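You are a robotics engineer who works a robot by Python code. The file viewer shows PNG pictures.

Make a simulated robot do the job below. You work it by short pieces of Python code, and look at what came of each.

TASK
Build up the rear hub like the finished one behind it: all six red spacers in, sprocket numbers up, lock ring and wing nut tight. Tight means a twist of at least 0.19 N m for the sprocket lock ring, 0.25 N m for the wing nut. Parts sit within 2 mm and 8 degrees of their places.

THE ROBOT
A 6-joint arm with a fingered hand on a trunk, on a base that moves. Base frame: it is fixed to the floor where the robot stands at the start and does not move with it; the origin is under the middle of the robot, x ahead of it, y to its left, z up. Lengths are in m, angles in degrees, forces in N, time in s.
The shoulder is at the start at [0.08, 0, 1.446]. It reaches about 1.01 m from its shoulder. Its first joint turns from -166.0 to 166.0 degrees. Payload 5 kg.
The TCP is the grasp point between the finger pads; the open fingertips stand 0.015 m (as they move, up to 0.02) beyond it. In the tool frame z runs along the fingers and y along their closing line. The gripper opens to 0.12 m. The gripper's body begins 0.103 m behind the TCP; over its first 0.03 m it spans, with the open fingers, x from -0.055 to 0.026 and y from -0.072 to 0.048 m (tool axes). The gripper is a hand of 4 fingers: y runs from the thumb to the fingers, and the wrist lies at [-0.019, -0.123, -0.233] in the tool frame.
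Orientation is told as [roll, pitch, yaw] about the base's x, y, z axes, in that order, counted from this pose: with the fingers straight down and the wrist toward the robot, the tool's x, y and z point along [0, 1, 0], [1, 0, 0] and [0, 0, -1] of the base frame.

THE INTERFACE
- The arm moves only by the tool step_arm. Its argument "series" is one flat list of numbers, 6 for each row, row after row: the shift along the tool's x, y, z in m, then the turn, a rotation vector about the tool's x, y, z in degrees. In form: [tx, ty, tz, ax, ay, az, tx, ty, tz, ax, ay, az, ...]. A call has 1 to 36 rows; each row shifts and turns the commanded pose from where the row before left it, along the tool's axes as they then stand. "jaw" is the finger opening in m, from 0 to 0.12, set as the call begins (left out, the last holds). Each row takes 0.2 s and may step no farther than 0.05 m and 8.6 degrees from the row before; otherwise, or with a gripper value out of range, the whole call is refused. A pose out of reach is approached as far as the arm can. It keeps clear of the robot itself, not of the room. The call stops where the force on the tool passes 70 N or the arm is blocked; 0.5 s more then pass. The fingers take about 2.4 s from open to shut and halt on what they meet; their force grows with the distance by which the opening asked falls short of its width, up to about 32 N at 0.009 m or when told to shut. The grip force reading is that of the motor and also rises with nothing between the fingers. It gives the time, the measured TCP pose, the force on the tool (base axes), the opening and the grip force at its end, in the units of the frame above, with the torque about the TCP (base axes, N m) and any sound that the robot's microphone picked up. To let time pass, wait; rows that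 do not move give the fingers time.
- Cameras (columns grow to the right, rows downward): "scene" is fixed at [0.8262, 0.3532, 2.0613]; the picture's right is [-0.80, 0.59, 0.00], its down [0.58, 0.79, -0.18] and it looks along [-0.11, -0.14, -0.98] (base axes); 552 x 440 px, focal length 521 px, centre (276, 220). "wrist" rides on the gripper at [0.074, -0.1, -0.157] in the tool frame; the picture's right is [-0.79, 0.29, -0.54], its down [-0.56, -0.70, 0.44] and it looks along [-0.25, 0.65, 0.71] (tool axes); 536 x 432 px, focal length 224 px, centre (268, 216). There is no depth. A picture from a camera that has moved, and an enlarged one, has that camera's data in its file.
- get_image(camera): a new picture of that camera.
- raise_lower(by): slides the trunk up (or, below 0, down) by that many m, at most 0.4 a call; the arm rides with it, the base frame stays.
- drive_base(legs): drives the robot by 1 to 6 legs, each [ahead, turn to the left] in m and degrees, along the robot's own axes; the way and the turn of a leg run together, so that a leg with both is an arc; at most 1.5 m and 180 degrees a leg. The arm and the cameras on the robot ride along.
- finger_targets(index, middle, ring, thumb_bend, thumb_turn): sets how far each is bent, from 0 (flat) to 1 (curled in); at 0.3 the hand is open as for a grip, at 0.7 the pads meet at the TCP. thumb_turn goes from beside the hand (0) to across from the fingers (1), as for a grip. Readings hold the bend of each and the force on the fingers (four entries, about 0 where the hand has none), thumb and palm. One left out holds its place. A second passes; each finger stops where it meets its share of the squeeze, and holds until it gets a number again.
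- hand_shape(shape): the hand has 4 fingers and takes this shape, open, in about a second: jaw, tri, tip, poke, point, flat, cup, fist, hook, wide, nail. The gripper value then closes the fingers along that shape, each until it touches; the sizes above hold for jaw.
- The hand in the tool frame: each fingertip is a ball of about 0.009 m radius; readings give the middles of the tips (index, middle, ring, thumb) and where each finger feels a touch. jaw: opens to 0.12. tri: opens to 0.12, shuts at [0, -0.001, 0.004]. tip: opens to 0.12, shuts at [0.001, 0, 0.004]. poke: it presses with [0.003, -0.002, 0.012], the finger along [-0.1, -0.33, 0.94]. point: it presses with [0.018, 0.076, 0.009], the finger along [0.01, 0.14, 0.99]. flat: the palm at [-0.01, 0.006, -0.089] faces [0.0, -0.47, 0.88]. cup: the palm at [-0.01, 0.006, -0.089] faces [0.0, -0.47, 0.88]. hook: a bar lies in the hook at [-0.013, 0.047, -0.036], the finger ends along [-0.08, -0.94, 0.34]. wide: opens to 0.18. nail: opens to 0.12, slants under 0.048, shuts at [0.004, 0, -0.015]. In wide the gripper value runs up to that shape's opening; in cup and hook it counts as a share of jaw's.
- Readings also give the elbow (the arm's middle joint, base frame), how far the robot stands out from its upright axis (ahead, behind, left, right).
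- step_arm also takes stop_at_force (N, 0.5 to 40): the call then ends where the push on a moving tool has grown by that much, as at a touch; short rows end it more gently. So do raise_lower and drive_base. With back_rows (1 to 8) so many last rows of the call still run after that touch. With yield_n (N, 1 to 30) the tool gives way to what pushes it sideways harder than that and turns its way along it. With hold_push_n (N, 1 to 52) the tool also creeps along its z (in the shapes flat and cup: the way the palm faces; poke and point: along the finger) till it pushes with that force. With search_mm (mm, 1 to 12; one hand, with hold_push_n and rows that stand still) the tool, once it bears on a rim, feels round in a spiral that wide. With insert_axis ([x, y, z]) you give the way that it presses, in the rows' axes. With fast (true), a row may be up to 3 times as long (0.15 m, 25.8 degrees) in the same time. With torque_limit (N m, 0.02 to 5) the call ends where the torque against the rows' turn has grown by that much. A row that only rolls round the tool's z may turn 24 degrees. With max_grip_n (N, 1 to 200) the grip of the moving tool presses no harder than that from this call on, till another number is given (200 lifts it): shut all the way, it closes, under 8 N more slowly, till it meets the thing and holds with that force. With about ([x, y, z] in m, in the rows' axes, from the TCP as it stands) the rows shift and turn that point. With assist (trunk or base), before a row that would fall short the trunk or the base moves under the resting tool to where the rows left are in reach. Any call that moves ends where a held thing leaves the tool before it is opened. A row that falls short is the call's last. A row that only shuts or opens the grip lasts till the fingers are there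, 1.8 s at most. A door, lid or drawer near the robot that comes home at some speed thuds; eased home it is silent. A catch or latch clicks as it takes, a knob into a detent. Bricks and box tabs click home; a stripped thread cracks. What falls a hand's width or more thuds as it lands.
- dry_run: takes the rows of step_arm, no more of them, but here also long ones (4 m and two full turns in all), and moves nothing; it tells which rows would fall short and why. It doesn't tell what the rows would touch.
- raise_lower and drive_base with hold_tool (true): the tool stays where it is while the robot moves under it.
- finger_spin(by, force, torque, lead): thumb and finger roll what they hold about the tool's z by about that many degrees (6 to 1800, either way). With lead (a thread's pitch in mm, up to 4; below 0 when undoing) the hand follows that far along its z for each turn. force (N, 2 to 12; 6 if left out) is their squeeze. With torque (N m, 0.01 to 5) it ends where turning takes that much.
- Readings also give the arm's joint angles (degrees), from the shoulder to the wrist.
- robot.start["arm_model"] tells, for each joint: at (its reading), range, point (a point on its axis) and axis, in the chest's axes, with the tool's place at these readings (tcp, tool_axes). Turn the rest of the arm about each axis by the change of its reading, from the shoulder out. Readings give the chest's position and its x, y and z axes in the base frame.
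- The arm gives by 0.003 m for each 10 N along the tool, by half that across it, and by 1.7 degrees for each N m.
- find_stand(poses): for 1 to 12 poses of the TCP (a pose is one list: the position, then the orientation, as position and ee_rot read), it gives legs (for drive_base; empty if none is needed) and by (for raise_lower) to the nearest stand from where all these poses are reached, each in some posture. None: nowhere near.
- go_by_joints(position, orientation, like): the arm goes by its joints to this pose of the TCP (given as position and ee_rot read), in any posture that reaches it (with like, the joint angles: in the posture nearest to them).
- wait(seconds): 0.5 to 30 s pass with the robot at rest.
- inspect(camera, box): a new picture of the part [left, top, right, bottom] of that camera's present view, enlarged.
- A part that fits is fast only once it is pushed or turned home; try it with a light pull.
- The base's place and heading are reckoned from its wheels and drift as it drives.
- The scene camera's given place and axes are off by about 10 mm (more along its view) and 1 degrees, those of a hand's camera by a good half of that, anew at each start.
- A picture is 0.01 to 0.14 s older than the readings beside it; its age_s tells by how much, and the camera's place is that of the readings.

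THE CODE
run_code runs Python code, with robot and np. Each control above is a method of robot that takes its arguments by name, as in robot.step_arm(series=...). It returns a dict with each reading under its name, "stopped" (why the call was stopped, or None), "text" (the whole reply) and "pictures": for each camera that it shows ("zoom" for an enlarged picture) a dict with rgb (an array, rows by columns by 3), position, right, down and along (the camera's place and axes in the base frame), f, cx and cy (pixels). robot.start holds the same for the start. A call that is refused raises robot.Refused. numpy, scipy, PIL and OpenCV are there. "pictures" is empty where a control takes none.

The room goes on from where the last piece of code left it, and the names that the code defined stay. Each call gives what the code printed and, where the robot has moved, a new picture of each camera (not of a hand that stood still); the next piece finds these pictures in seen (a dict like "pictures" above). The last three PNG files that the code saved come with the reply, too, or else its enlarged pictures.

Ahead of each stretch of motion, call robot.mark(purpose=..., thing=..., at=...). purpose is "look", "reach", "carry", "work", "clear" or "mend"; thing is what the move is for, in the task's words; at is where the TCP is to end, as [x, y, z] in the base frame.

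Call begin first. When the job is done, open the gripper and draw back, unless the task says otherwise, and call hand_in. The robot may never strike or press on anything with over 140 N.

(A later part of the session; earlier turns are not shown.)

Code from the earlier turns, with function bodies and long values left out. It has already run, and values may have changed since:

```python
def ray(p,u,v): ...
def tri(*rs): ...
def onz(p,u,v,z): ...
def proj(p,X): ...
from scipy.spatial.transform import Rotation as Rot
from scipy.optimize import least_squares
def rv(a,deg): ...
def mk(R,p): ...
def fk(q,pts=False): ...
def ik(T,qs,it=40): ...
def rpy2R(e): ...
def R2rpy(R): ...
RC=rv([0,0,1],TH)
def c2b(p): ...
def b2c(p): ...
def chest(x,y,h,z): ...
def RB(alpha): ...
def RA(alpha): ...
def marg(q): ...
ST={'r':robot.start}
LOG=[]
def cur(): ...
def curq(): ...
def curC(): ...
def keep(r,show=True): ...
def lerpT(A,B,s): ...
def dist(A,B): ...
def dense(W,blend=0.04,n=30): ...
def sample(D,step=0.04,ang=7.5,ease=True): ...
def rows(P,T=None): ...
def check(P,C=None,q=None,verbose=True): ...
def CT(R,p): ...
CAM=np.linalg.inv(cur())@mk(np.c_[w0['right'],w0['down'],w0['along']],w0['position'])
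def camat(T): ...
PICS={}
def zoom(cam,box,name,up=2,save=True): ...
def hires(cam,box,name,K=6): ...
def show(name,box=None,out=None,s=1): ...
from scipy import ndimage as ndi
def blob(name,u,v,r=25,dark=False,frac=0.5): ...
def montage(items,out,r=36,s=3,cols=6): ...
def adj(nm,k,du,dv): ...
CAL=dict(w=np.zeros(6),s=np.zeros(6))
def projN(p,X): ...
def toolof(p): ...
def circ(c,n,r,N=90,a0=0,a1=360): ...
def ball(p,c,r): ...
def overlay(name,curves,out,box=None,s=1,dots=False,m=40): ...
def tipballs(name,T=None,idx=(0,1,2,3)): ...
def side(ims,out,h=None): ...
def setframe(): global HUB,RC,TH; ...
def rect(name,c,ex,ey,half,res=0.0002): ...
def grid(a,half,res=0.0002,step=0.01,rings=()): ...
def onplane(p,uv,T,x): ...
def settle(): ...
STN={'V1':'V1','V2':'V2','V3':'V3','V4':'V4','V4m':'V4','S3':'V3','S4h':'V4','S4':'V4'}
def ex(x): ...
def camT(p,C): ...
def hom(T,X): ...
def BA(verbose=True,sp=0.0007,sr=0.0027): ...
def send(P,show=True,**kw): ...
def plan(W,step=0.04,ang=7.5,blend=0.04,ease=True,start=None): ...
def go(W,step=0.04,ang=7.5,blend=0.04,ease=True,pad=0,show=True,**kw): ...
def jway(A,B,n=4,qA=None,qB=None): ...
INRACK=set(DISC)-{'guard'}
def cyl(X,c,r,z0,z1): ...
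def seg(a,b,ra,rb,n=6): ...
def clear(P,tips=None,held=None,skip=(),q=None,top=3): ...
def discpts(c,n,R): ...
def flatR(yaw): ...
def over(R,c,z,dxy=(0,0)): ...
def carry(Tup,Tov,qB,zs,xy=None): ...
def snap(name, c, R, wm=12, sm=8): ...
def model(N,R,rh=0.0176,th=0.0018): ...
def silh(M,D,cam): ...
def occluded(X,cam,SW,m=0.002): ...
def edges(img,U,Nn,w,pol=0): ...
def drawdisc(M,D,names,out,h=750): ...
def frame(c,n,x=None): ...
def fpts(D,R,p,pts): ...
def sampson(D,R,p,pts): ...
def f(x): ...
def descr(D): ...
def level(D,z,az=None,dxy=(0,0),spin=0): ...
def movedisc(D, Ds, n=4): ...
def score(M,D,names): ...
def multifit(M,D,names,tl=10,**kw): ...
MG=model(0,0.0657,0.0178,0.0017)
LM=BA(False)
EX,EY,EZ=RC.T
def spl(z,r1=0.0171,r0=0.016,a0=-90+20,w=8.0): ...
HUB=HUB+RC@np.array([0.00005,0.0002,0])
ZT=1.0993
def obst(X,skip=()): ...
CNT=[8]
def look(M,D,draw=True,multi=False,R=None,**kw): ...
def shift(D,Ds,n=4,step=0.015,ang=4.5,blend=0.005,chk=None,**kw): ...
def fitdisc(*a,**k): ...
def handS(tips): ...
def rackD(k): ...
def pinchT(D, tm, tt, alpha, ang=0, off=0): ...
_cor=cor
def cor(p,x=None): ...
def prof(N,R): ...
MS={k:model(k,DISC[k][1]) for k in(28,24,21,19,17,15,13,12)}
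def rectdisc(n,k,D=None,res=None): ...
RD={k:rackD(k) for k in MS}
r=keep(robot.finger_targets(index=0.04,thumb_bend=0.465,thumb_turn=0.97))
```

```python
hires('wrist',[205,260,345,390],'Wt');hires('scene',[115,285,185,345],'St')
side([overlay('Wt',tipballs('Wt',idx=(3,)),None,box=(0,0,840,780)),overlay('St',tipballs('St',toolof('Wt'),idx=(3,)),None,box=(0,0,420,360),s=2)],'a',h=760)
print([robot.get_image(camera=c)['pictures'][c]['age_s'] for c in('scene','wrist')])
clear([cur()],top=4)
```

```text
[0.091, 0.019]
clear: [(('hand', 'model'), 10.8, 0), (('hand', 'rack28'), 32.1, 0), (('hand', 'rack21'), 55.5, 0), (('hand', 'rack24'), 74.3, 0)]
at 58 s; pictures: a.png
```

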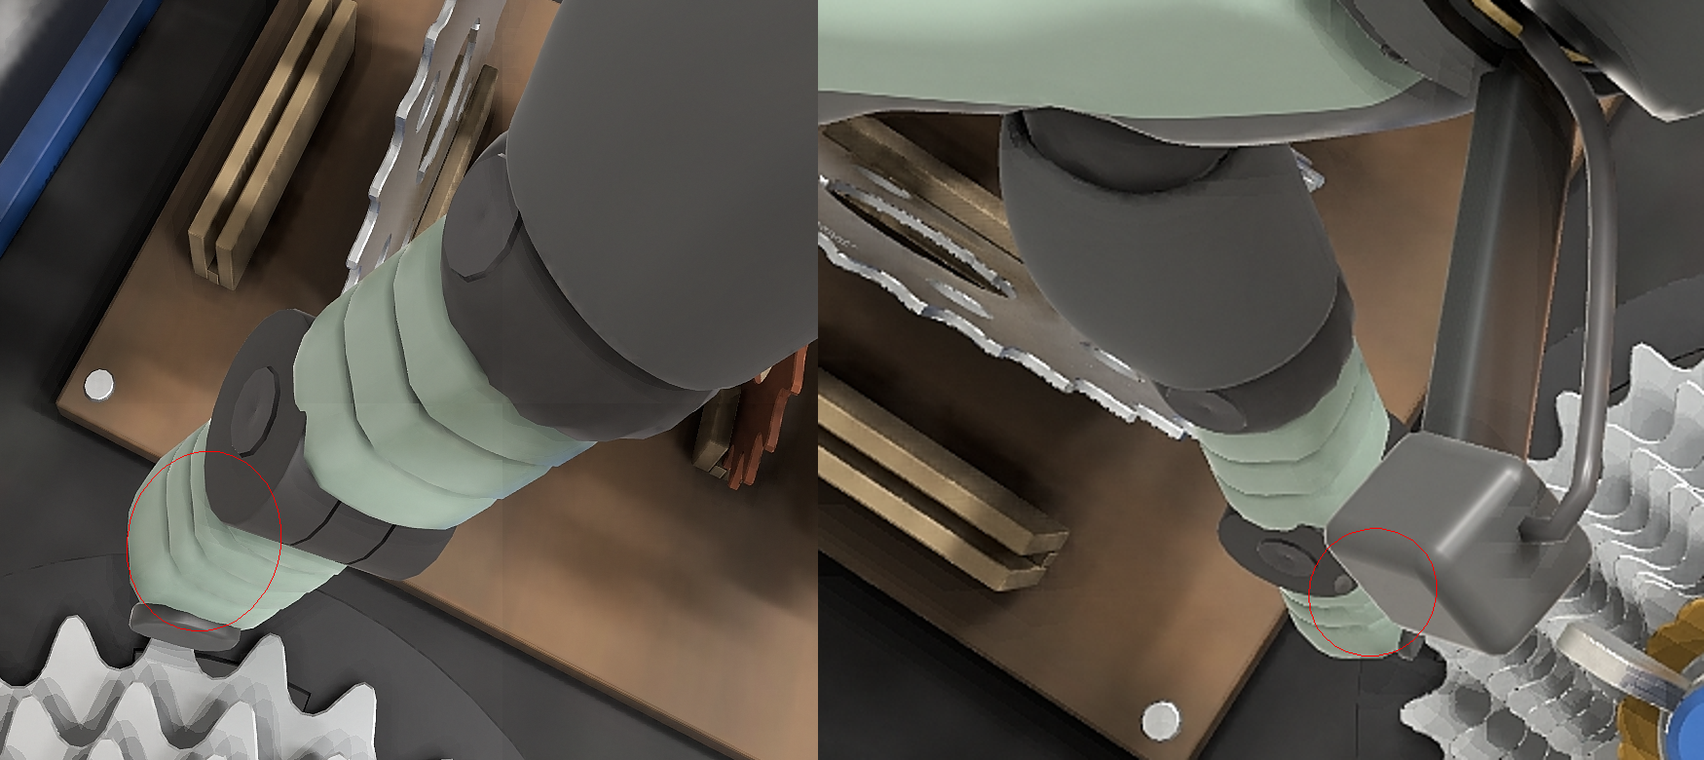

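```python
r=keep(robot.step_arm(series=[0]*30,max_grip_n=200));print(r['bend'],r['fingertips'],r['gripper_force'],r['shape'])
```

```text
t 59.0 pos [1.0479, 0.1872, 1.0935] cart [ 0.2297 -0.1712  1.0935] rot [32.4, -0.5, -60.7] F [-0.3, 0.8, 0.8] T [-0.05, -0.01, -0.02] w 0.1605 ff [0.0, 0.0, 0.1, 0.0, 0.0, 0.0]  
[0.03, 0.13, 0.1, 0.32, 1.0] [[0.0145, 0.11, -0.0238], [-0.0147, 0.1034, -0.0045], [-0.0397, 0.1035, -0.0148], [0.0036, -0.0631, 0.0041]] 0.0 fingers
at 59 s; pictures: scene, wrist
```

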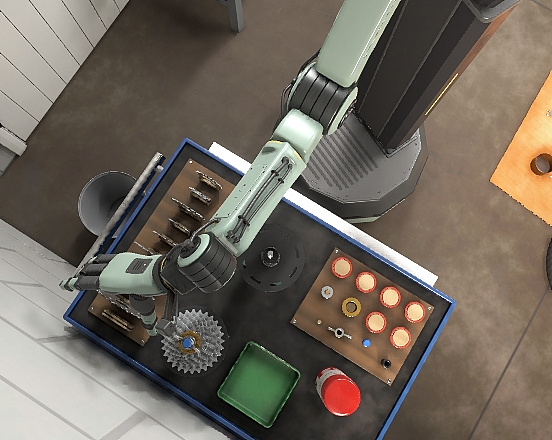

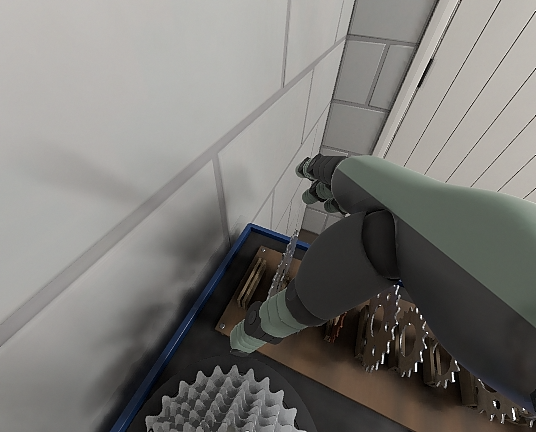

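```python
r=keep(robot.finger_targets(thumb_bend=0.465));print(r['bend'],r['fingertips'],r['gripper_force'])
```

```text
t 59.9 pos [1.0479, 0.1872, 1.0935] cart [ 0.2297 -0.1712  1.0935] rot [32.4, -0.5, -60.7] F [0.6, 1.1, -0.2] T [-0.01, 0.04, -0.04] w 0.1596 ff [0.0, 0.0, 0.0, 0.0, 0.0, 0.0]  
[0.03, 0.13, 0.1, 0.32, 1.0] [[0.0145, 0.11, -0.0238], [-0.0147, 0.1034, -0.0045], [-0.0397, 0.1035, -0.0148], [0.0035, -0.0621, 0.0036]] 0.1
at 60 s; pictures: scene, wrist
```

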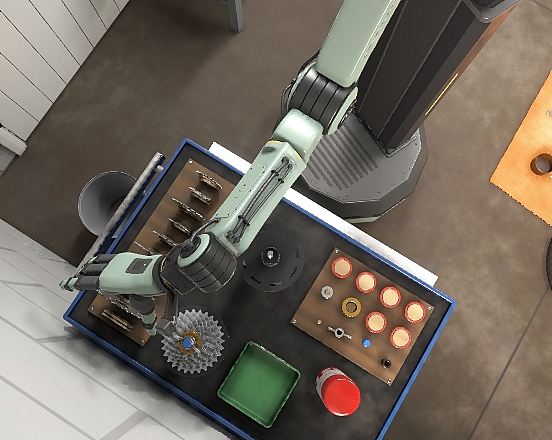

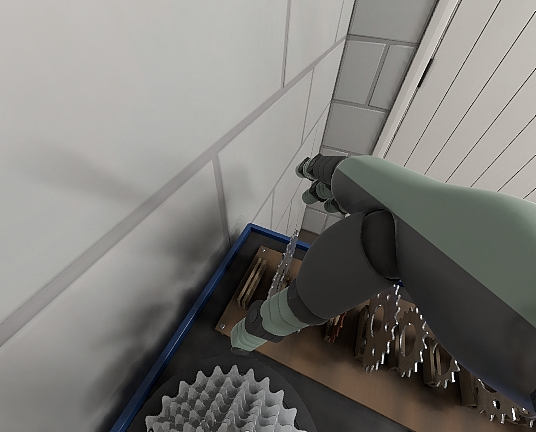

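```python
r=keep(robot.finger_targets(thumb_bend=0.62));print(r['bend'],r['fingertips'],r['gripper_force'])
```

```text
t 61.0 pos [1.0479, 0.1872, 1.0935] cart [ 0.2297 -0.1712  1.0935] rot [32.4, -0.5, -60.7] F [-0.4, -0.6, 0.0] T [0.0, -0.02, -0.03] w 0.1407 ff [0.1, 0.1, 0.0, 0.0, 0.0, 0.1]  
[0.03, 0.13, 0.1, 0.17, 1.0] [[0.0145, 0.11, -0.0238], [-0.0147, 0.1034, -0.0045], [-0.0397, 0.1035, -0.0148], [0.0025, -0.0418, 0.0074]] 0.0
at 61 s; pictures: scene, wrist
```

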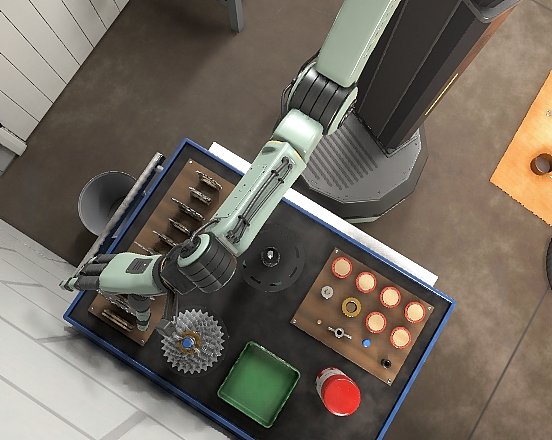

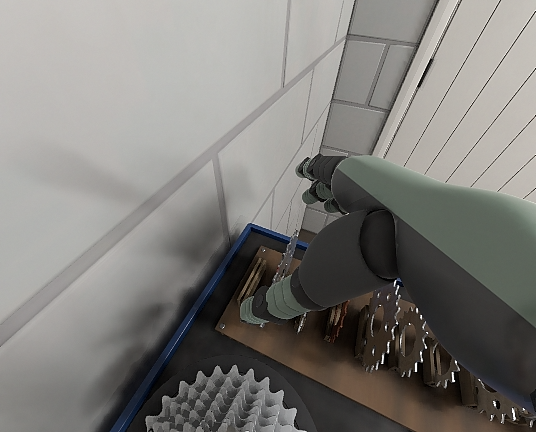

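```python
hires('wrist',[205,240,345,370],'Wt');hires('scene',[105,280,185,345],'St')
side([overlay('Wt',tipballs('Wt',idx=(3,)),None,box=(0,0,840,780)),overlay('St',tipballs('St',toolof('Wt'),idx=(3,)),None,box=(0,0,480,390),s=2)],'a',h=760)
```

```text
at 61 s; pictures: a.png
```

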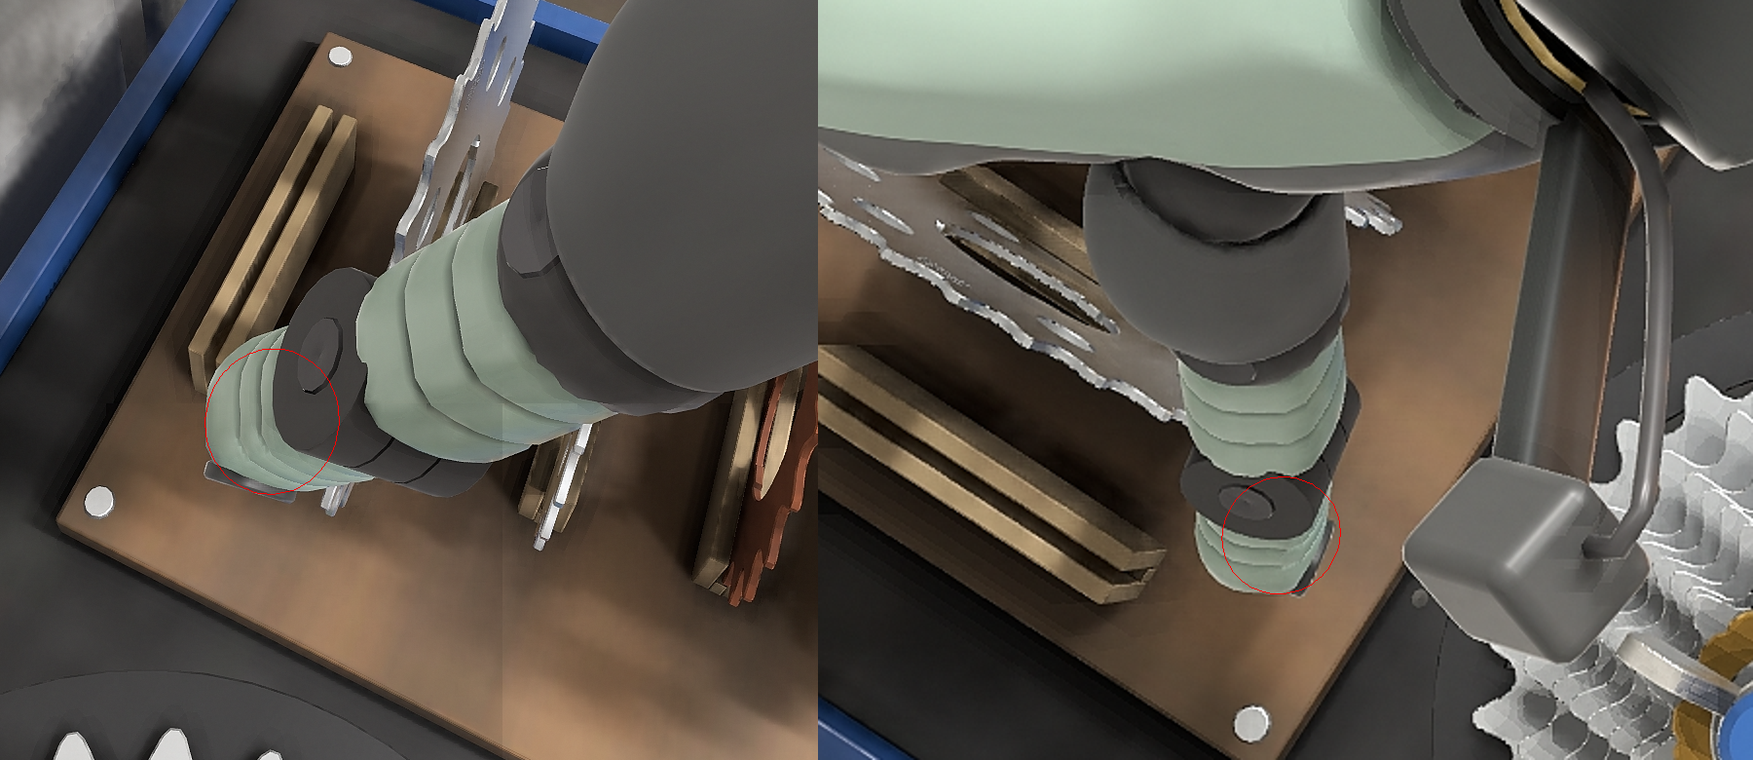

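```python
tp=np.array(ST['r']['fingertips'])
Tg=pinchT(RD[28],tp[1],tp[3],32,0);clear([Tg],tp,top=5)
T=Tg.copy();T[2,3]+=0.03
r=go(T,step=0.012,ang=4,stop_at_force=5);print(r['bend'],r['fingertips'])
```

```text
clear: [(('hand', 'rack28'), 3.6, 0), (('hand', 'rack21'), 15.2, 0), (('hand', 'model'), 18.8, 0), (('hand', 'rack24'), 22.9, 0), (('hand', 'rackrust'), 28.2, 0)]
t 62.7 pos [1.0458, 0.1892, 1.0612] cart [ 0.2286 -0.1685  1.0612] rot [32.5, 0.1, -58.7] F [-0.7, 0.1, -0.1] T [-0.04, 0.0, -0.04] w 0.1428 ff [0.0, 0.0, 0.0, 0.0, 0.0, 0.1]  
   err mm [ 1.4 -0.4  0.4] deg [-0.21 -0.23  0.23]
[0.03, 0.13, 0.1, 0.17, 1.0] [[0.0145, 0.11, -0.0238], [-0.0147, 0.1034, -0.0045], [-0.0397, 0.1035, -0.0148], [0.0019, -0.0434, 0.0068]]
at 63 s; pictures: scene, wrist
```

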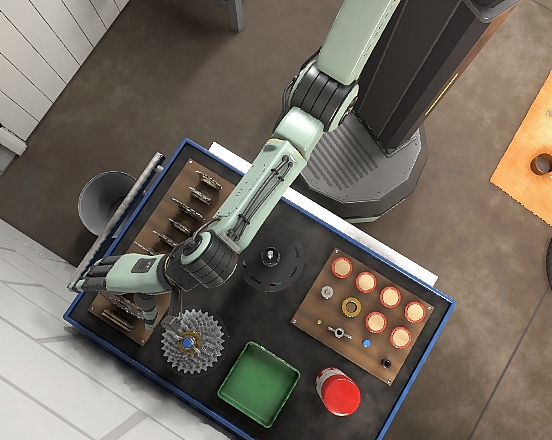

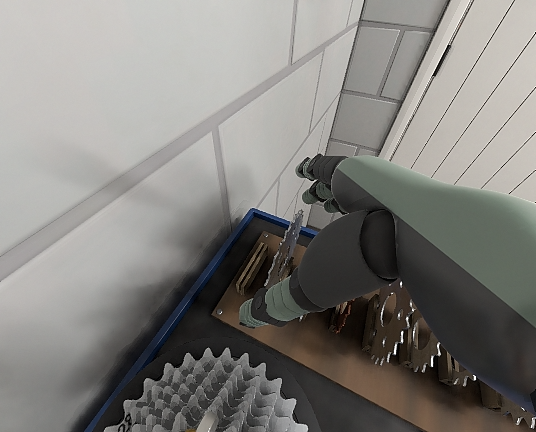

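```python
def wsnap(name,D,R,m=10):
    p=dict(robot.get_image(camera='wrist')['pictures']['wrist']);p['cam']='wrist'
    U=projN(cor(p),hom(D,circ([0,0,0],[0,0,1],R)));hires('wrist',[U[:,0].min()-m,U[:,1].min()-m,U[:,0].max()+m,U[:,1].max()+m],name)
wsnap('Wg',RD[28],0.06,14)
Dm=fitdisc(MS[28],RD[28],['Wg'],ws=(8,5,3),wsig=1e-5,prior=[.001,.001,.001,.005,.005,.01],verbose=False);print(b2c(Dm[:3,3]))
P_,_=silh(MS[28],Dm,cor('Wg'));overlay('Wg',[hom(Dm,P_)]+tipballs('Wg',idx=(1,3)),'a',s='fit',dots=True);
```

```text
[ 0.2275 -0.1988  1.0254]
at 63 s; pictures: a.png
```

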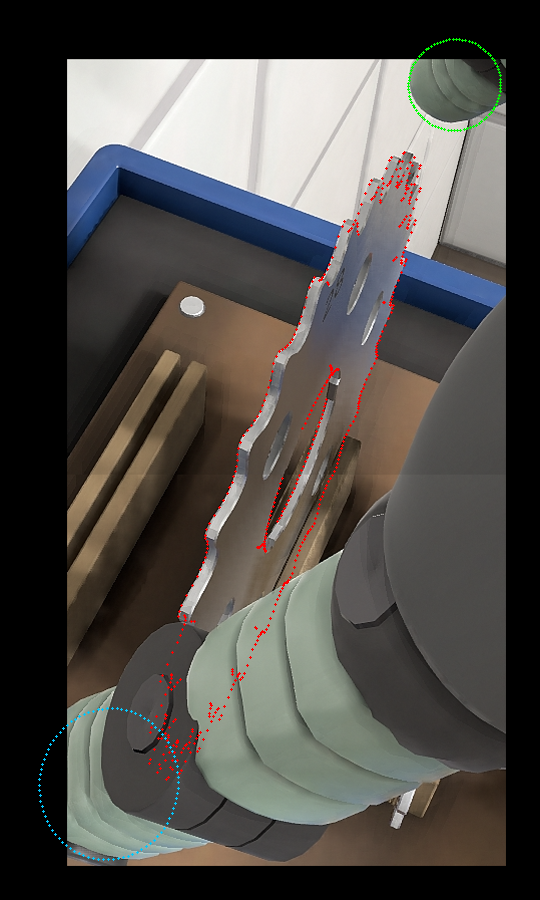

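```python
def corrected(Tgoal,Tm=None):
    # command that should bring the measured pose to Tgoal, given the present offset between command and reading
    Tm=cur() if Tm is None else Tm;T=Tgoal.copy();T[:3,3]+=ST['cmd'][:3,3]-Tm[:3,3];return T
Tm=toolof('Wg');print(b2c(Tm[:3,3]),b2c(cur()[:3,3]))
Tg=pinchT(Dm,(-0.0145,0.097,-0.0025),(0.002,-0.037,0.0073),32,0)
r=go(corrected(Tg,Tm),step=0.012,ang=4,stop_at_force=4,max_grip_n=10)
Di=np.linalg.inv(Dm);print([hom(Di@cur(),np.array(t)).round(4) for t in np.array(r['fingertips'])[[1,3]]])
if not r['stopped']:
    r=keep(robot.finger_targets(middle=0.3,thumb_bend=0.8));print(r['bend'],r['fingertips'],r.get('touch'),r['gripper_force'])
    print([hom(Di@cur(),np.array(t)).round(4) for t in np.array(r['fingertips'])[[1,3]]])
```

```text
[ 0.2273 -0.1676  1.0616] [ 0.2286 -0.1685  1.0612]
t 64.4 pos [1.0447, 0.187, 1.0305] cart [ 0.2267 -0.1701  1.0305] rot [32.7, -0.4, -58.7] F [-0.2, 0.1, 0.0] T [0.01, -0.01, 0.02] w 0.1492 ff [0.1, 0.1, 0.0, 0.0, 0.0, 0.0]  
   err mm [-0.3 -1.1  0.6] deg [-0.07 -0.4   0.27]
[array([0.0758, 0.0016, 0.0003]), array([-0.0785, -0.0007,  0.0037])]
t 65.6 pos [1.0441, 0.1891, 1.0314] cart [ 0.227  -0.1679  1.0314] rot [32.8, -0.4, -58.7] F [-0.3, 0.9, 0.1] T [0.04, 0.02, 0.15] w 0.1334 ff [0.0, 6.6, 0.0, 0.1, 7.7, 0.1]  
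[0.03, 0.17, 0.1, 0.21, 0.98] [[0.0145, 0.11, -0.0238], [-0.0152, 0.0948, 0.0005], [-0.0397, 0.1035, -0.0148], [0.0035, -0.0339, 0.0087]] [None, [-0.0137, 0.0873, -0.0001], None, [0.0048, -0.0259, 0.004]] 7.2
[array([ 0.0648, -0.0021, -0.001 ]), array([-0.0655,  0.0003, -0.0021])]
at 66 s; pictures: scene, wrist
```

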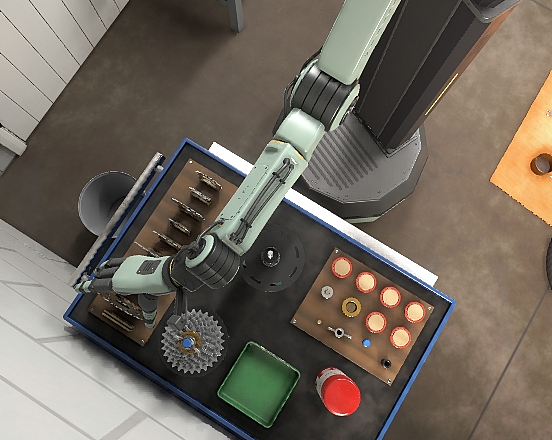

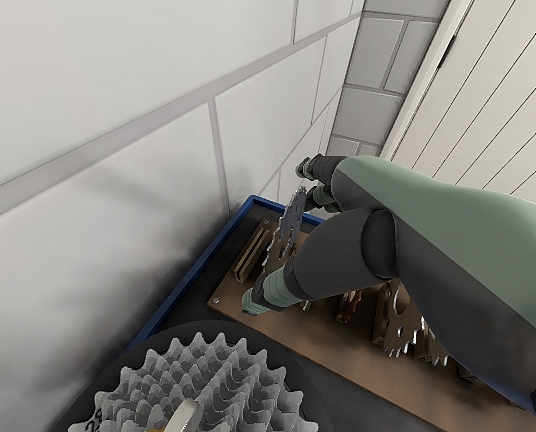

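```python
print([hom(Di@cur(),np.array(t)).round(4) for t in (r['touch'][1],r['touch'][3])])
G28=np.linalg.inv(cur())@Dm
robot.mark(purpose='carry',thing='sprocket 28',at=[float(x) for x in (mk(RC@rv([0,0,1],30),c2b([0,0,1.077]))@np.linalg.inv(G28))[:3,3]])
T=ST['cmd'].copy();T[2,3]+=0.012
r=go(T,step=0.006,pad=3);print(r['fingertips'],r.get('touch'),r['gripper_force'],r.get('mean force'))
D=cur()@G28;wsnap('Wg',D,0.06,14)
D=fitdisc(MS[28],D,['Wg'],ws=(14,8,5,3),wsig=1e-5,prior=[.002,.002,.002,.1,.1,.05],verbose=False)
E=np.linalg.inv(G28)@np.linalg.inv(toolof('Wg'))@D;print(E[:3,3]*1000,np.degrees(Rot.from_matrix(E[:3,:3]).as_rotvec()))
P_,_=silh(MS[28],D,cor('Wg'));overlay('Wg',[hom(D,P_)]+tipballs('Wg',idx=(1,3)),'a',s='fit',dots=True);
```

```text
[array([ 0.0572, -0.0008, -0.0008]), array([-0.0574,  0.0051, -0.0018])]
t 67.1 pos [1.0446, 0.1874, 1.0434] cart [ 0.2268 -0.1697  1.0434] rot [32.8, -0.4, -58.8] F [0.2, -0.5, -1.6] T [0.03, 0.01, 0.05] w 0.1327 ff [0.1, 6.9, 0.0, 0.0, 6.7, 0.1]  
   err mm [-0.3 -0.6  1.5] deg [-0.06 -0.5   0.17]
[[0.0145, 0.11, -0.0238], [-0.0152, 0.0948, 0.0005], [-0.0397, 0.1035, -0.0148], [0.0053, -0.0335, 0.0081]] [None, [-0.0138, 0.0893, -0.0009], None, [0.0054, -0.0254, 0.0026]] 6.6 [-0.41, -0.21, -1.64]
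[ 1.2857  0.8213 -1.0008] [-0.8952 -0.4176 -0.3248]
at 67 s; pictures: scene, wrist, a.png
```

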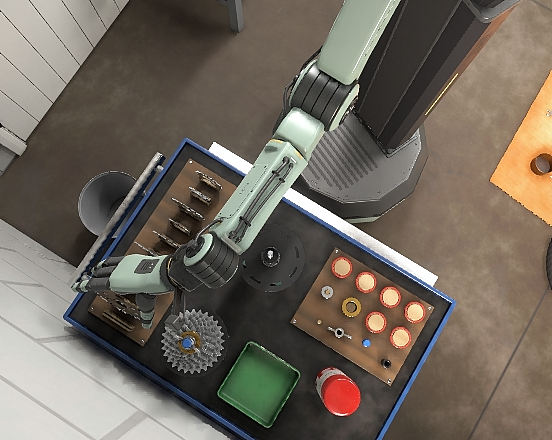

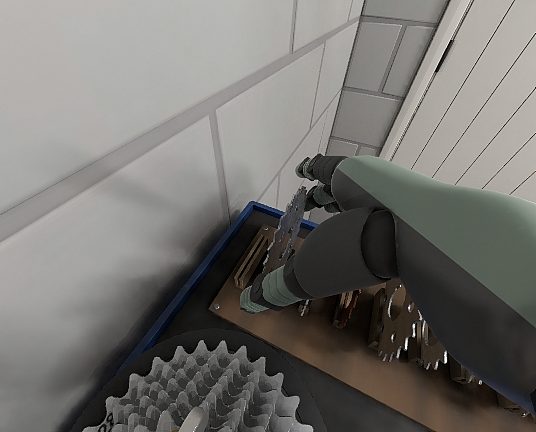

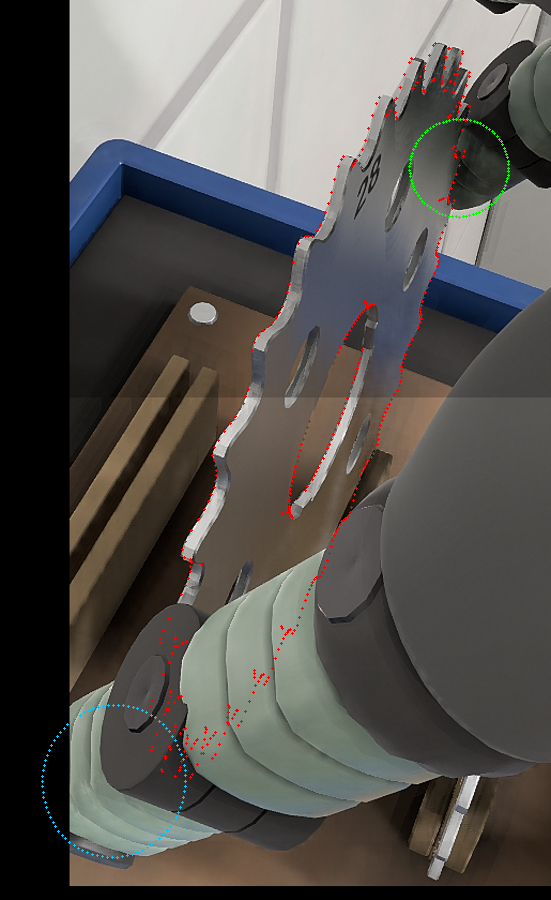

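```python
G28=np.linalg.inv(toolof('Wg'))@D
T=ST['cmd'].copy();T[2,3]+=0.095
r=go(T,step=0.025);print(r['fingertips'],r.get('touch'),r['gripper_force'])
def regrip(M,G,draw=True):
    D=cur()@G;wsnap('Wg',D,M['R'],16)
    D=fitdisc(M,toolof('Wg')@G,['Wg'],ws=(14,8,5,3),wsig=1e-5,prior=[.002,.002,.002,.1,.1,.05],verbose=False)
    G2=np.linalg.inv(toolof('Wg'))@D;E=np.linalg.inv(G)@G2;print('moved in hand mm',E[:3,3]*1000,'deg',np.degrees(Rot.from_matrix(E[:3,:3]).as_rotvec()))
    if draw: P_,_=silh(M,D,cor('Wg'));overlay('Wg',[hom(D,P_)],'a',s='fit',dots=True)
    return G2
G28=regrip(MS[28],G28)
```

```text
t 68.7 pos [1.0439, 0.188, 1.1383] cart [ 0.2264 -0.1689  1.1383] rot [32.3, -0.3, -58.7] F [0.5, -0.6, -0.8] T [0.06, 0.0, 0.0] w 0.1326 ff [0.0, 6.8, 0.0, 0.0, 6.8, 0.1]  
   err mm [-0.7  0.2  1.4] deg [-0.03  0.01  0.27]
[[0.0145, 0.11, -0.0238], [-0.0152, 0.0948, 0.0005], [-0.0397, 0.1035, -0.0148], [0.006, -0.0322, 0.0083]] [None, [-0.014, 0.0891, -0.0018], None, [0.0054, -0.0262, 0.0042]] 6.3
moved in hand mm [ 0.3414 -0.2148 -0.236 ] deg [ 0.5923 -0.508  -0.1971]
at 69 s; pictures: scene, wrist, a.png
```

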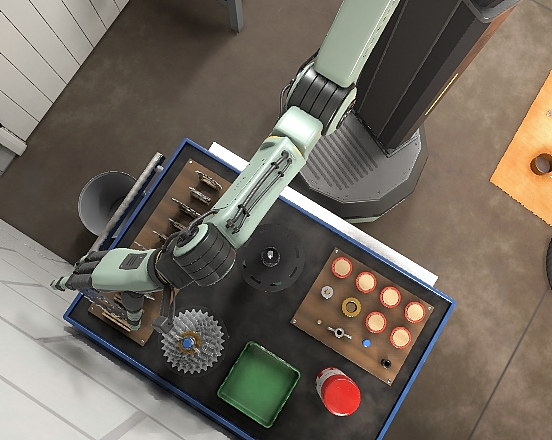

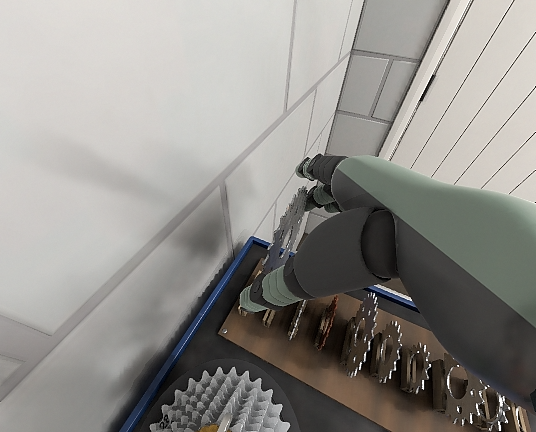

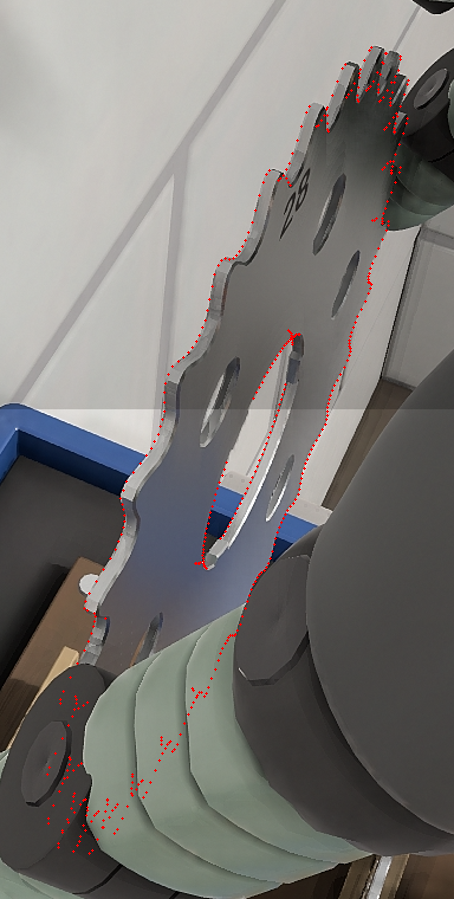

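```python
def hubD(z,az=30,dxy=(0,0)): return mk(RC@rv([0,0,1],az),c2b([dxy[0],dxy[1],z]))
def carry2(T0_,T1_,G,qB,cs):
    # orientation from the joint path, the part's centre through the cart points cs
    J=jway(T0_,T1_,len(cs)+1,qB=qB)
    for w,c in zip(J,cs): w[:3,3]=c2b(c)-w[:3,:3]@G[:3,3]
    return J+[T1_]
QP=[-48,-2,115,-42,-69,-30]
Tov=hubD(1.158)@np.linalg.inv(G28)
W=carry2(ST['cmd'],Tov,G28,QP,[(0.18,-0.175,1.175),(0.115,-0.12,1.2),(0.05,-0.055,1.19)])
P=plan(W,step=0.035,ang=6.5,blend=0.05);check(P)
held=hom(G28,discpts([0,0,0],[0,0,1],0.0587));INRACK.discard(28);clear(P,held=held,top=5)
print([round(np.degrees(np.arccos((T@G28)[2,2]))) for T in P])
```

```text
rows 24 margin 21 err 0.0 maxdq 7.4 end q [-48.   4. 126. -38. -84. -43.]
clear: [(('held', 'axle'), 21.7, 22), (('held', 'rack21'), 34.3, 1), (('hand', 'model'), 48.4, 3), (('hand', 'axle'), 48.6, 19), (('held', 'model'), 55.9, 0)]
[88, 86, 83, 80, 77, 73, 70, 66, 62, 58, 54, 50, 46, 42, 37, 33, 28, 24, 19, 14, 10, 5, 2, 0]
at 69 s; pictures: none, as the robot has not moved
```

```python
r=send(P);print(r['fingertips'],r.get('touch'),r['gripper_force'])
D=look(MS[28],cur()@G28,multi=True,tl=5)
```

```text
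t 73.7 pos [0.7456, 0.231, 1.1603] cart [-0.0317 -0.0133  1.1603] rot [-57.0, 9.3, 53.9] F [0.5, 0.7, -2.3] T [0.02, 0.05, -0.04] w 0.1322 ff [0.0, 6.8, 0.0, 0.0, 6.9, 0.1]  
   err mm [-1.  -1.4  0. ] deg [-0.06 -0.09  0.12]
[[0.0145, 0.11, -0.0238], [-0.0152, 0.0948, 0.0005], [-0.0397, 0.1035, -0.0148], [0.006, -0.0322, 0.0083]] [None, [-0.0138, 0.089, 0.0003], None, [0.0055, -0.0253, 0.0053]] 7.0
at [  -0.69   -1.22 1158.71] tilt [ 0.73 -1.52] az 29.85 inl [(315, 0.86), (332, 0.97)] woff [-0.07 -0.06  0.16] bias [-0.02  0.09 -0.11  0.11]
at 74 s; pictures: scene, wrist, a.png
```

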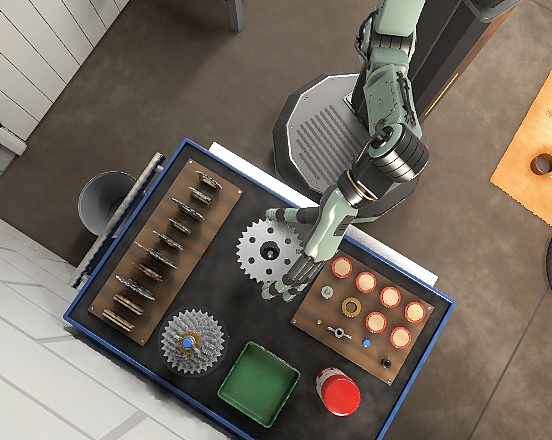

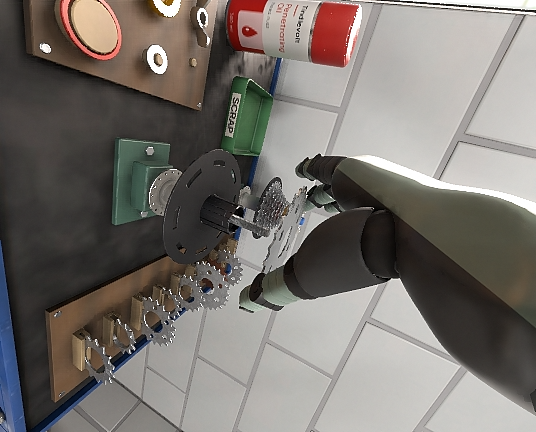

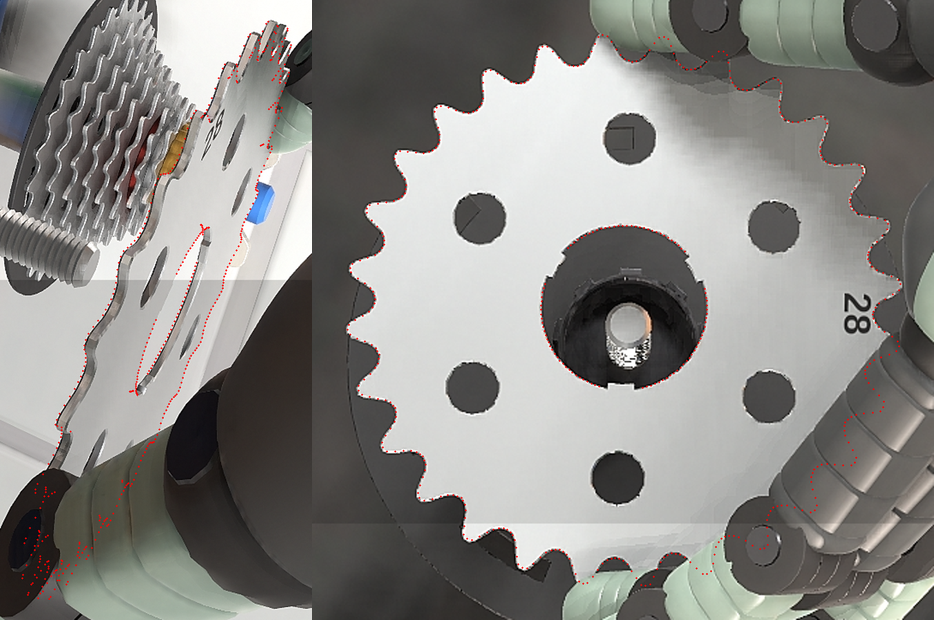

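```python
D=shift(D,[hubD(1.14),hubD(1.103)],step=0.018,ang=2)
D=look(MS[28],D)
```

```text
t 75.1 pos [0.7471, 0.2337, 1.1049] cart [-0.0293 -0.0114  1.1049] rot [-58.5, 9.4, 53.6] F [-0.5, -0.5, -0.7] T [-0.05, 0.02, 0.02] w 0.1322 ff [0.1, 6.8, 0.0, 0.0, 6.8, 0.0]  
   err mm [ 0.7 -0.7  0.4] deg [ 0.14 -0.03 -0.08]
at [   0.28   -0.2  1102.58] tilt [ 0.15 -0.59] az 29.78 inl [(317, 0.85), (343, 0.98)] woff [-0.05 -0.02  0.07] bias [-0.1   0.12 -0.14  0.09]
at 75 s; pictures: scene, wrist, a.png
```

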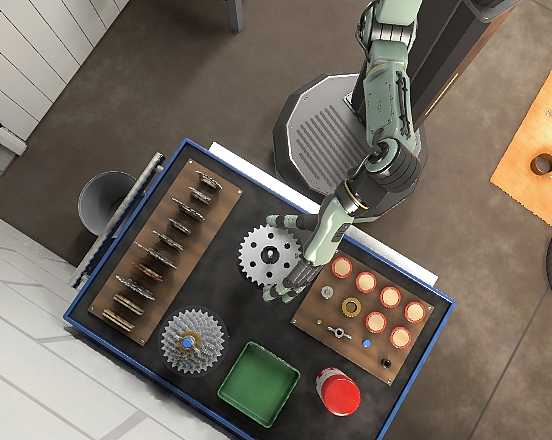

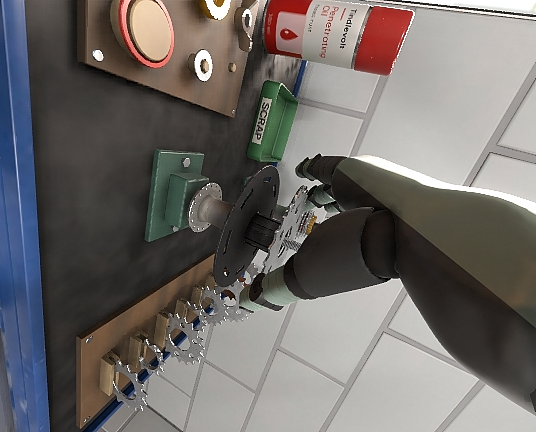

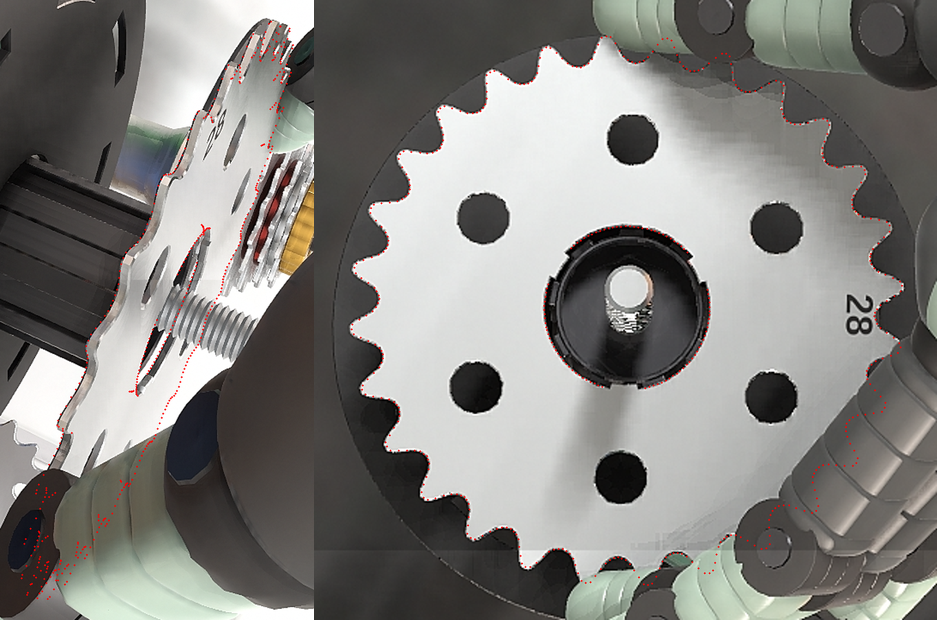

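```python
D=shift(D,[hubD(1.1015),hubD(1.095)],step=0.002,ang=1,blend=0.0005,stop_at_force=3)
D=look(MS[28],D)
```

```text
t 76.5 pos [0.7459, 0.2323, 1.1027] cart [-0.031  -0.0122  1.1027] rot [-59.6, 9.4, 54.0] F [-0.4, -0.2, -0.2] T [0.03, 0.0, 0.02] w 0.1322 ff [0.1, 6.7, 0.1, 0.0, 6.9, 0.0] STOP stopped in row 5: the force on the tool changed by as much as was asked; the commanded pose now lies on the row's line, as far along as the tool got
at [  -0.43    0.01 1102.06] tilt [-0.79 -0.34] az 30.23 inl [(317, 0.85), (349, 0.98)] woff [ 0.01 -0.34  0.11] bias [-0.13  0.08 -0.24  0.12]
at 77 s; pictures: scene, wrist, a.png
```

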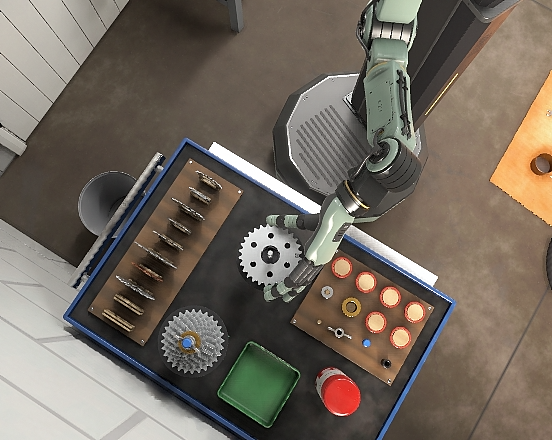

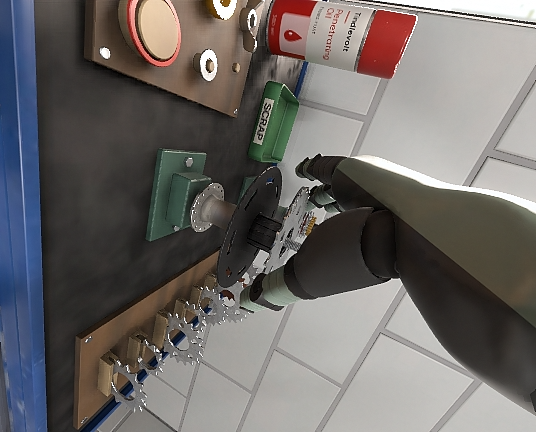

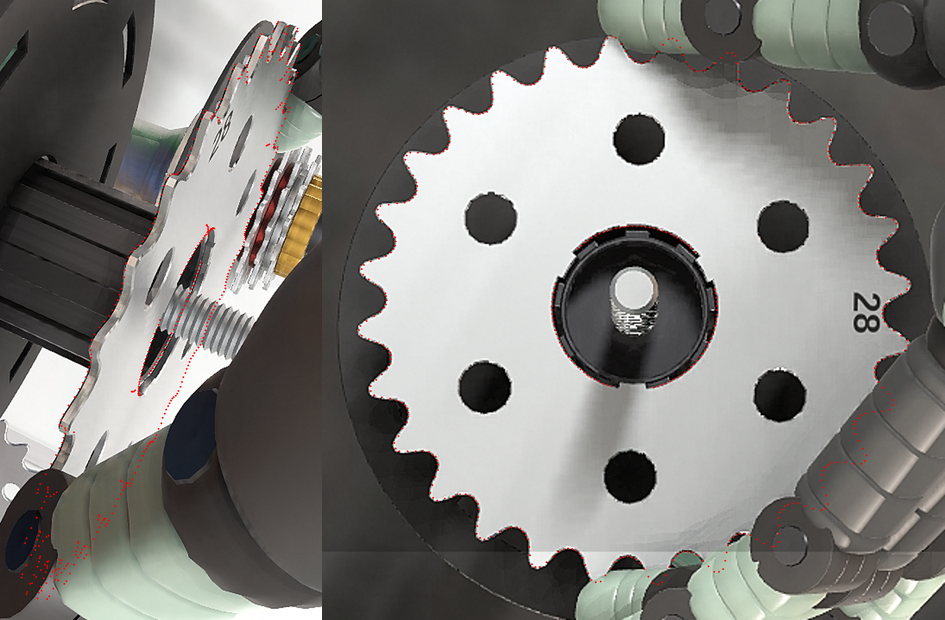

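```python
def tabs(D,z=0):
    out=[]
    for a in(0,120,240):
        R=rv([0,0,1],a);out.append(hom(D,np.array([[.0176,-.00275,z],[.0164,-.00275,z],[.0164,.00275,z],[.0176,.00275,z]])@R.T))
    return out
def bore(n,D,out='b',gam=0.5):
    PICS['tmp']=dict(PICS[n]);PICS['tmp']['rgb']=(255*(PICS[n]['rgb']/255.)**gam).astype(np.uint8)
    a=overlay('tmp',[spl(ZT)]+tabs(D),None,s=6,m=8);u=projN(cor(n),spl(ZT))
    A=np.vstack([projN(cor(n),c) for c in [spl(ZT)]+tabs(D)]);box=(int(A[:,0].min()-8),int(A[:,1].min()-8),int(A[:,0].max()+8),int(A[:,1].max()+8))
    side([a,overlay('tmp',[],None,box=box,s=6)],out)
bore('S%d'%CNT[0],D);print(LOG[-1]['text'])
```

```text
clock: 76.5
position: [0.7459, 0.2323, 1.1027]
ee_rot: [-59.6, 9.4, 54.0]
ft_force: [-0.4, -0.2, -0.2]
ft_torque: [0.03, 0.0, 0.02]
width: 0.1322
gripper_force: 6.7
shape: fingers
bend: [0.03, 0.17, 0.1, 0.17, 0.98]
finger forces: [0.1, 6.7, 0.1, 0.0, 6.9, 0.0]
fingertips: [[0.0145, 0.11, -0.0238], [-0.0164, 0.0953, 0.0001], [-0.0397, 0.1035, -0.0148], [0.006, -0.0322, 0.0083]]
touch: [-, [-0.0151, 0.0882, -0.0018], -, [0.0053, -0.0249, 0.0037]]
joint angles: [-49.0, -0.5, 0.0, 118.9, -41.7, -73.8, -36.3]
elbow: [0.3226, 0.0273, 1.1286]
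joints allow a turn about the tool's z of: [120.0, -70.0]
trunk travel left (down, up): [-0.815, 0.025]
robot x, y, heading: [0.2238, 0.0005, -0.1]
stands out: [0.607, 0.296, 0.35, 0.338]
chest position: [0.2209, 0.0003, 1.5355]
chest axes: [[1.0, -0.0029, 0.0], [0.0029, 1.0, 0.0], [0.0, 0.0, 1.0]]
stopped in row 5: the force on the tool changed by as much as was asked; the commanded pose now lies on the row's line, as far along as the tool got
at 77 s; pictures: b.png
```

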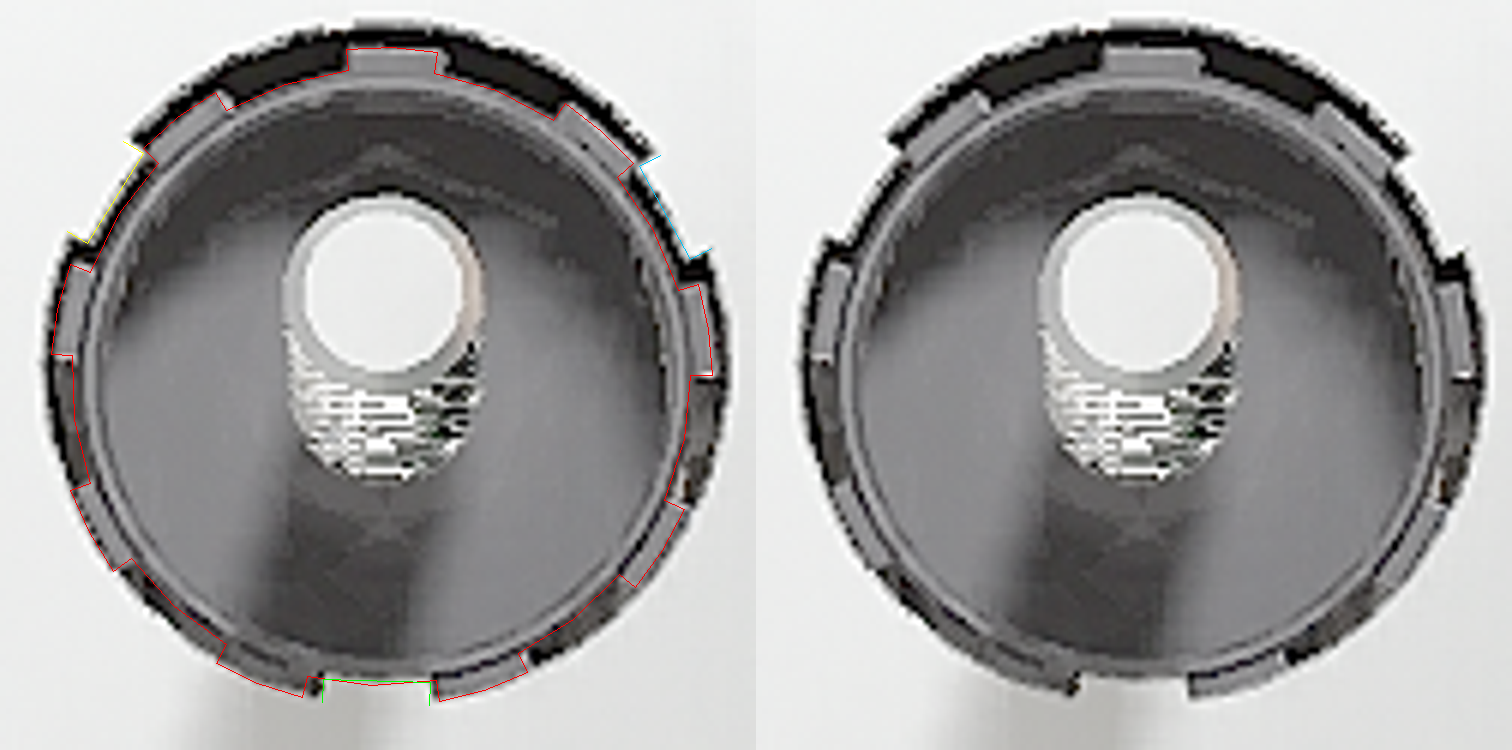

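```python
LR=dict(rnl=.003,rnr=.003,rfl=.003,b1=.003,b2=.003,b3=.003,b4=.003,hL=.005,hR=.005,mL=.005,mR=.005)
def visible(cam,X,SW):
    if occluded(X[None],cam,SW,m=0.008)[0]: return False
    d=cam['position']-X;L=np.linalg.norm(d);S=X+np.outer(np.arange(0.012,min(L,0.3),0.003),d/L)
    O=obst((S-HUB)@RC,skip=('table','wall'));stand=cyl((S-HUB)@RC,(0,0),0.03,0.96,0.99)
    return min(v.min() for v in O.values())>0.004 and stand.min()>0
def locate(st,extra=(),verbose=True):
    p=dict(robot.get_image(camera='wrist')['pictures']['wrist']);p['cam']='wrist';T=toolof(p);cam=_cor(p)
    S=handS(ST['r']['fingertips']);SW=list(np.c_[hom(T,S[:,:3]),S[:,3]])+list(extra);ob=[];it=[]
    for k,r in LR.items():
        d=LM[k]-cam['position'];z=d@cam['along']
        if z<0.05 or np.linalg.norm(d)>0.5 or -d[2]/np.linalg.norm(d)<0.2: continue
        u,v=projN(cam,LM[k])[0]
        if not(10<u<526 and 10<v<422) or not visible(cam,LM[k],SW): continue
        q=hires('wrist',[u-14,v-14,u+14,v+14],'lm_'+k);c=_cor(q);uv=projN(c,LM[k])[0]
        U=projN(c,circ(LM[k],EZ,r));rad=np.abs(U-uv).max();area=0.5*abs(np.sum(U[:-1,0]*U[1:,1]-U[1:,0]*U[:-1,1]))
        g=ndi.gaussian_filter(q['rgb'].astype(float).min(axis=2),0.8);sm=ndi.gaussian_filter(g,max(2,rad/3))
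        yy,xx=np.mgrid[:g.shape[0],:g.shape[1]];sm[np.hypot(xx-uv[0],yy-uv[1])>14]=0;j,i=np.unravel_index(sm.argmax(),g.shape)
        lo=np.median(g[np.abs(np.hypot(xx-i,yy-j)-rad-10)<3]);hi=g[j,i]
        if hi-lo<35: continue
        L,_=ndi.label(g>lo+(hi-lo)*(0.75 if r>.004 else 0.6));m=ndi.binary_fill_holes(L==L[j,i]);ys,xs=np.nonzero(m)
        if not 0.55<m.sum()/area<1.5: continue
        w=np.array([xs.mean()+.5,ys.mean()+.5]);ob.append((k,q,w))
    def f(x):
        C=T@ex(x)@CAM@ex(CAL['w']);return np.r_[np.ravel([projN(camT(q,C),LM[k])[0]-w for k,q,w in ob])/1.3,x[:3]/0.0007,x[3:]/0.0027]
    o=least_squares(f,np.zeros(6),x_scale=1e-3,loss='soft_l1',f_scale=1.5);T2=T@ex(o.x)
    if st: CAL['TT'][st]=T2
    if verbose: print('locate',[k for k,_,_ in ob],'res',np.abs(f(o.x)[:-6]*1.3).max(initial=0).round(1),'d mm',(RC.T@(T2[:3,3]-T[:3,3])*1000).round(2))
    return T2
n=str(CNT[0]);locate('W'+n)
D=fitdisc(MS[28],D,['W'+n,'S'+n],ws=(7,4,3),wsig=0.0003)
hires('wrist',[205,160,290,290],'Wx');STN['Wx']='W'+n
Dg=fitdisc(MG,hubD(1.0655),['Wx'],ws=(7,4,3),wsig=1e-5,prior=[.0003,.0003,.002,.01,.01,1e-5])
overlay('Wx',[spl(ZT),circ(Dg[:3,3],Dg[:3,2],0.066),circ(LM['axle'],EZ,0.004)],'a',s='fit');
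```

```text
locate ['rnl', 'rnr', 'b1', 'b4', 'hL', 'hR'] res 8.4 d mm [-0.06 -0.09 -1.08]
at [  -0.52   -0.05 1101.12] tilt [-0.85 -0.47] az 30.22 inl [(320, 0.77), (350, 0.98)] woff [-0.03 -0.27  0.03] bias [-0.15  0.13 -0.31  0.18]
at [   0.02    0.15 1065.07] tilt [-0.14 -0.01] az 30.00 inl [(276, 0.91)] woff [-0.  0. -0.] bias [0.   0.   0.08 0.15]
at 77 s; pictures: a.png
```

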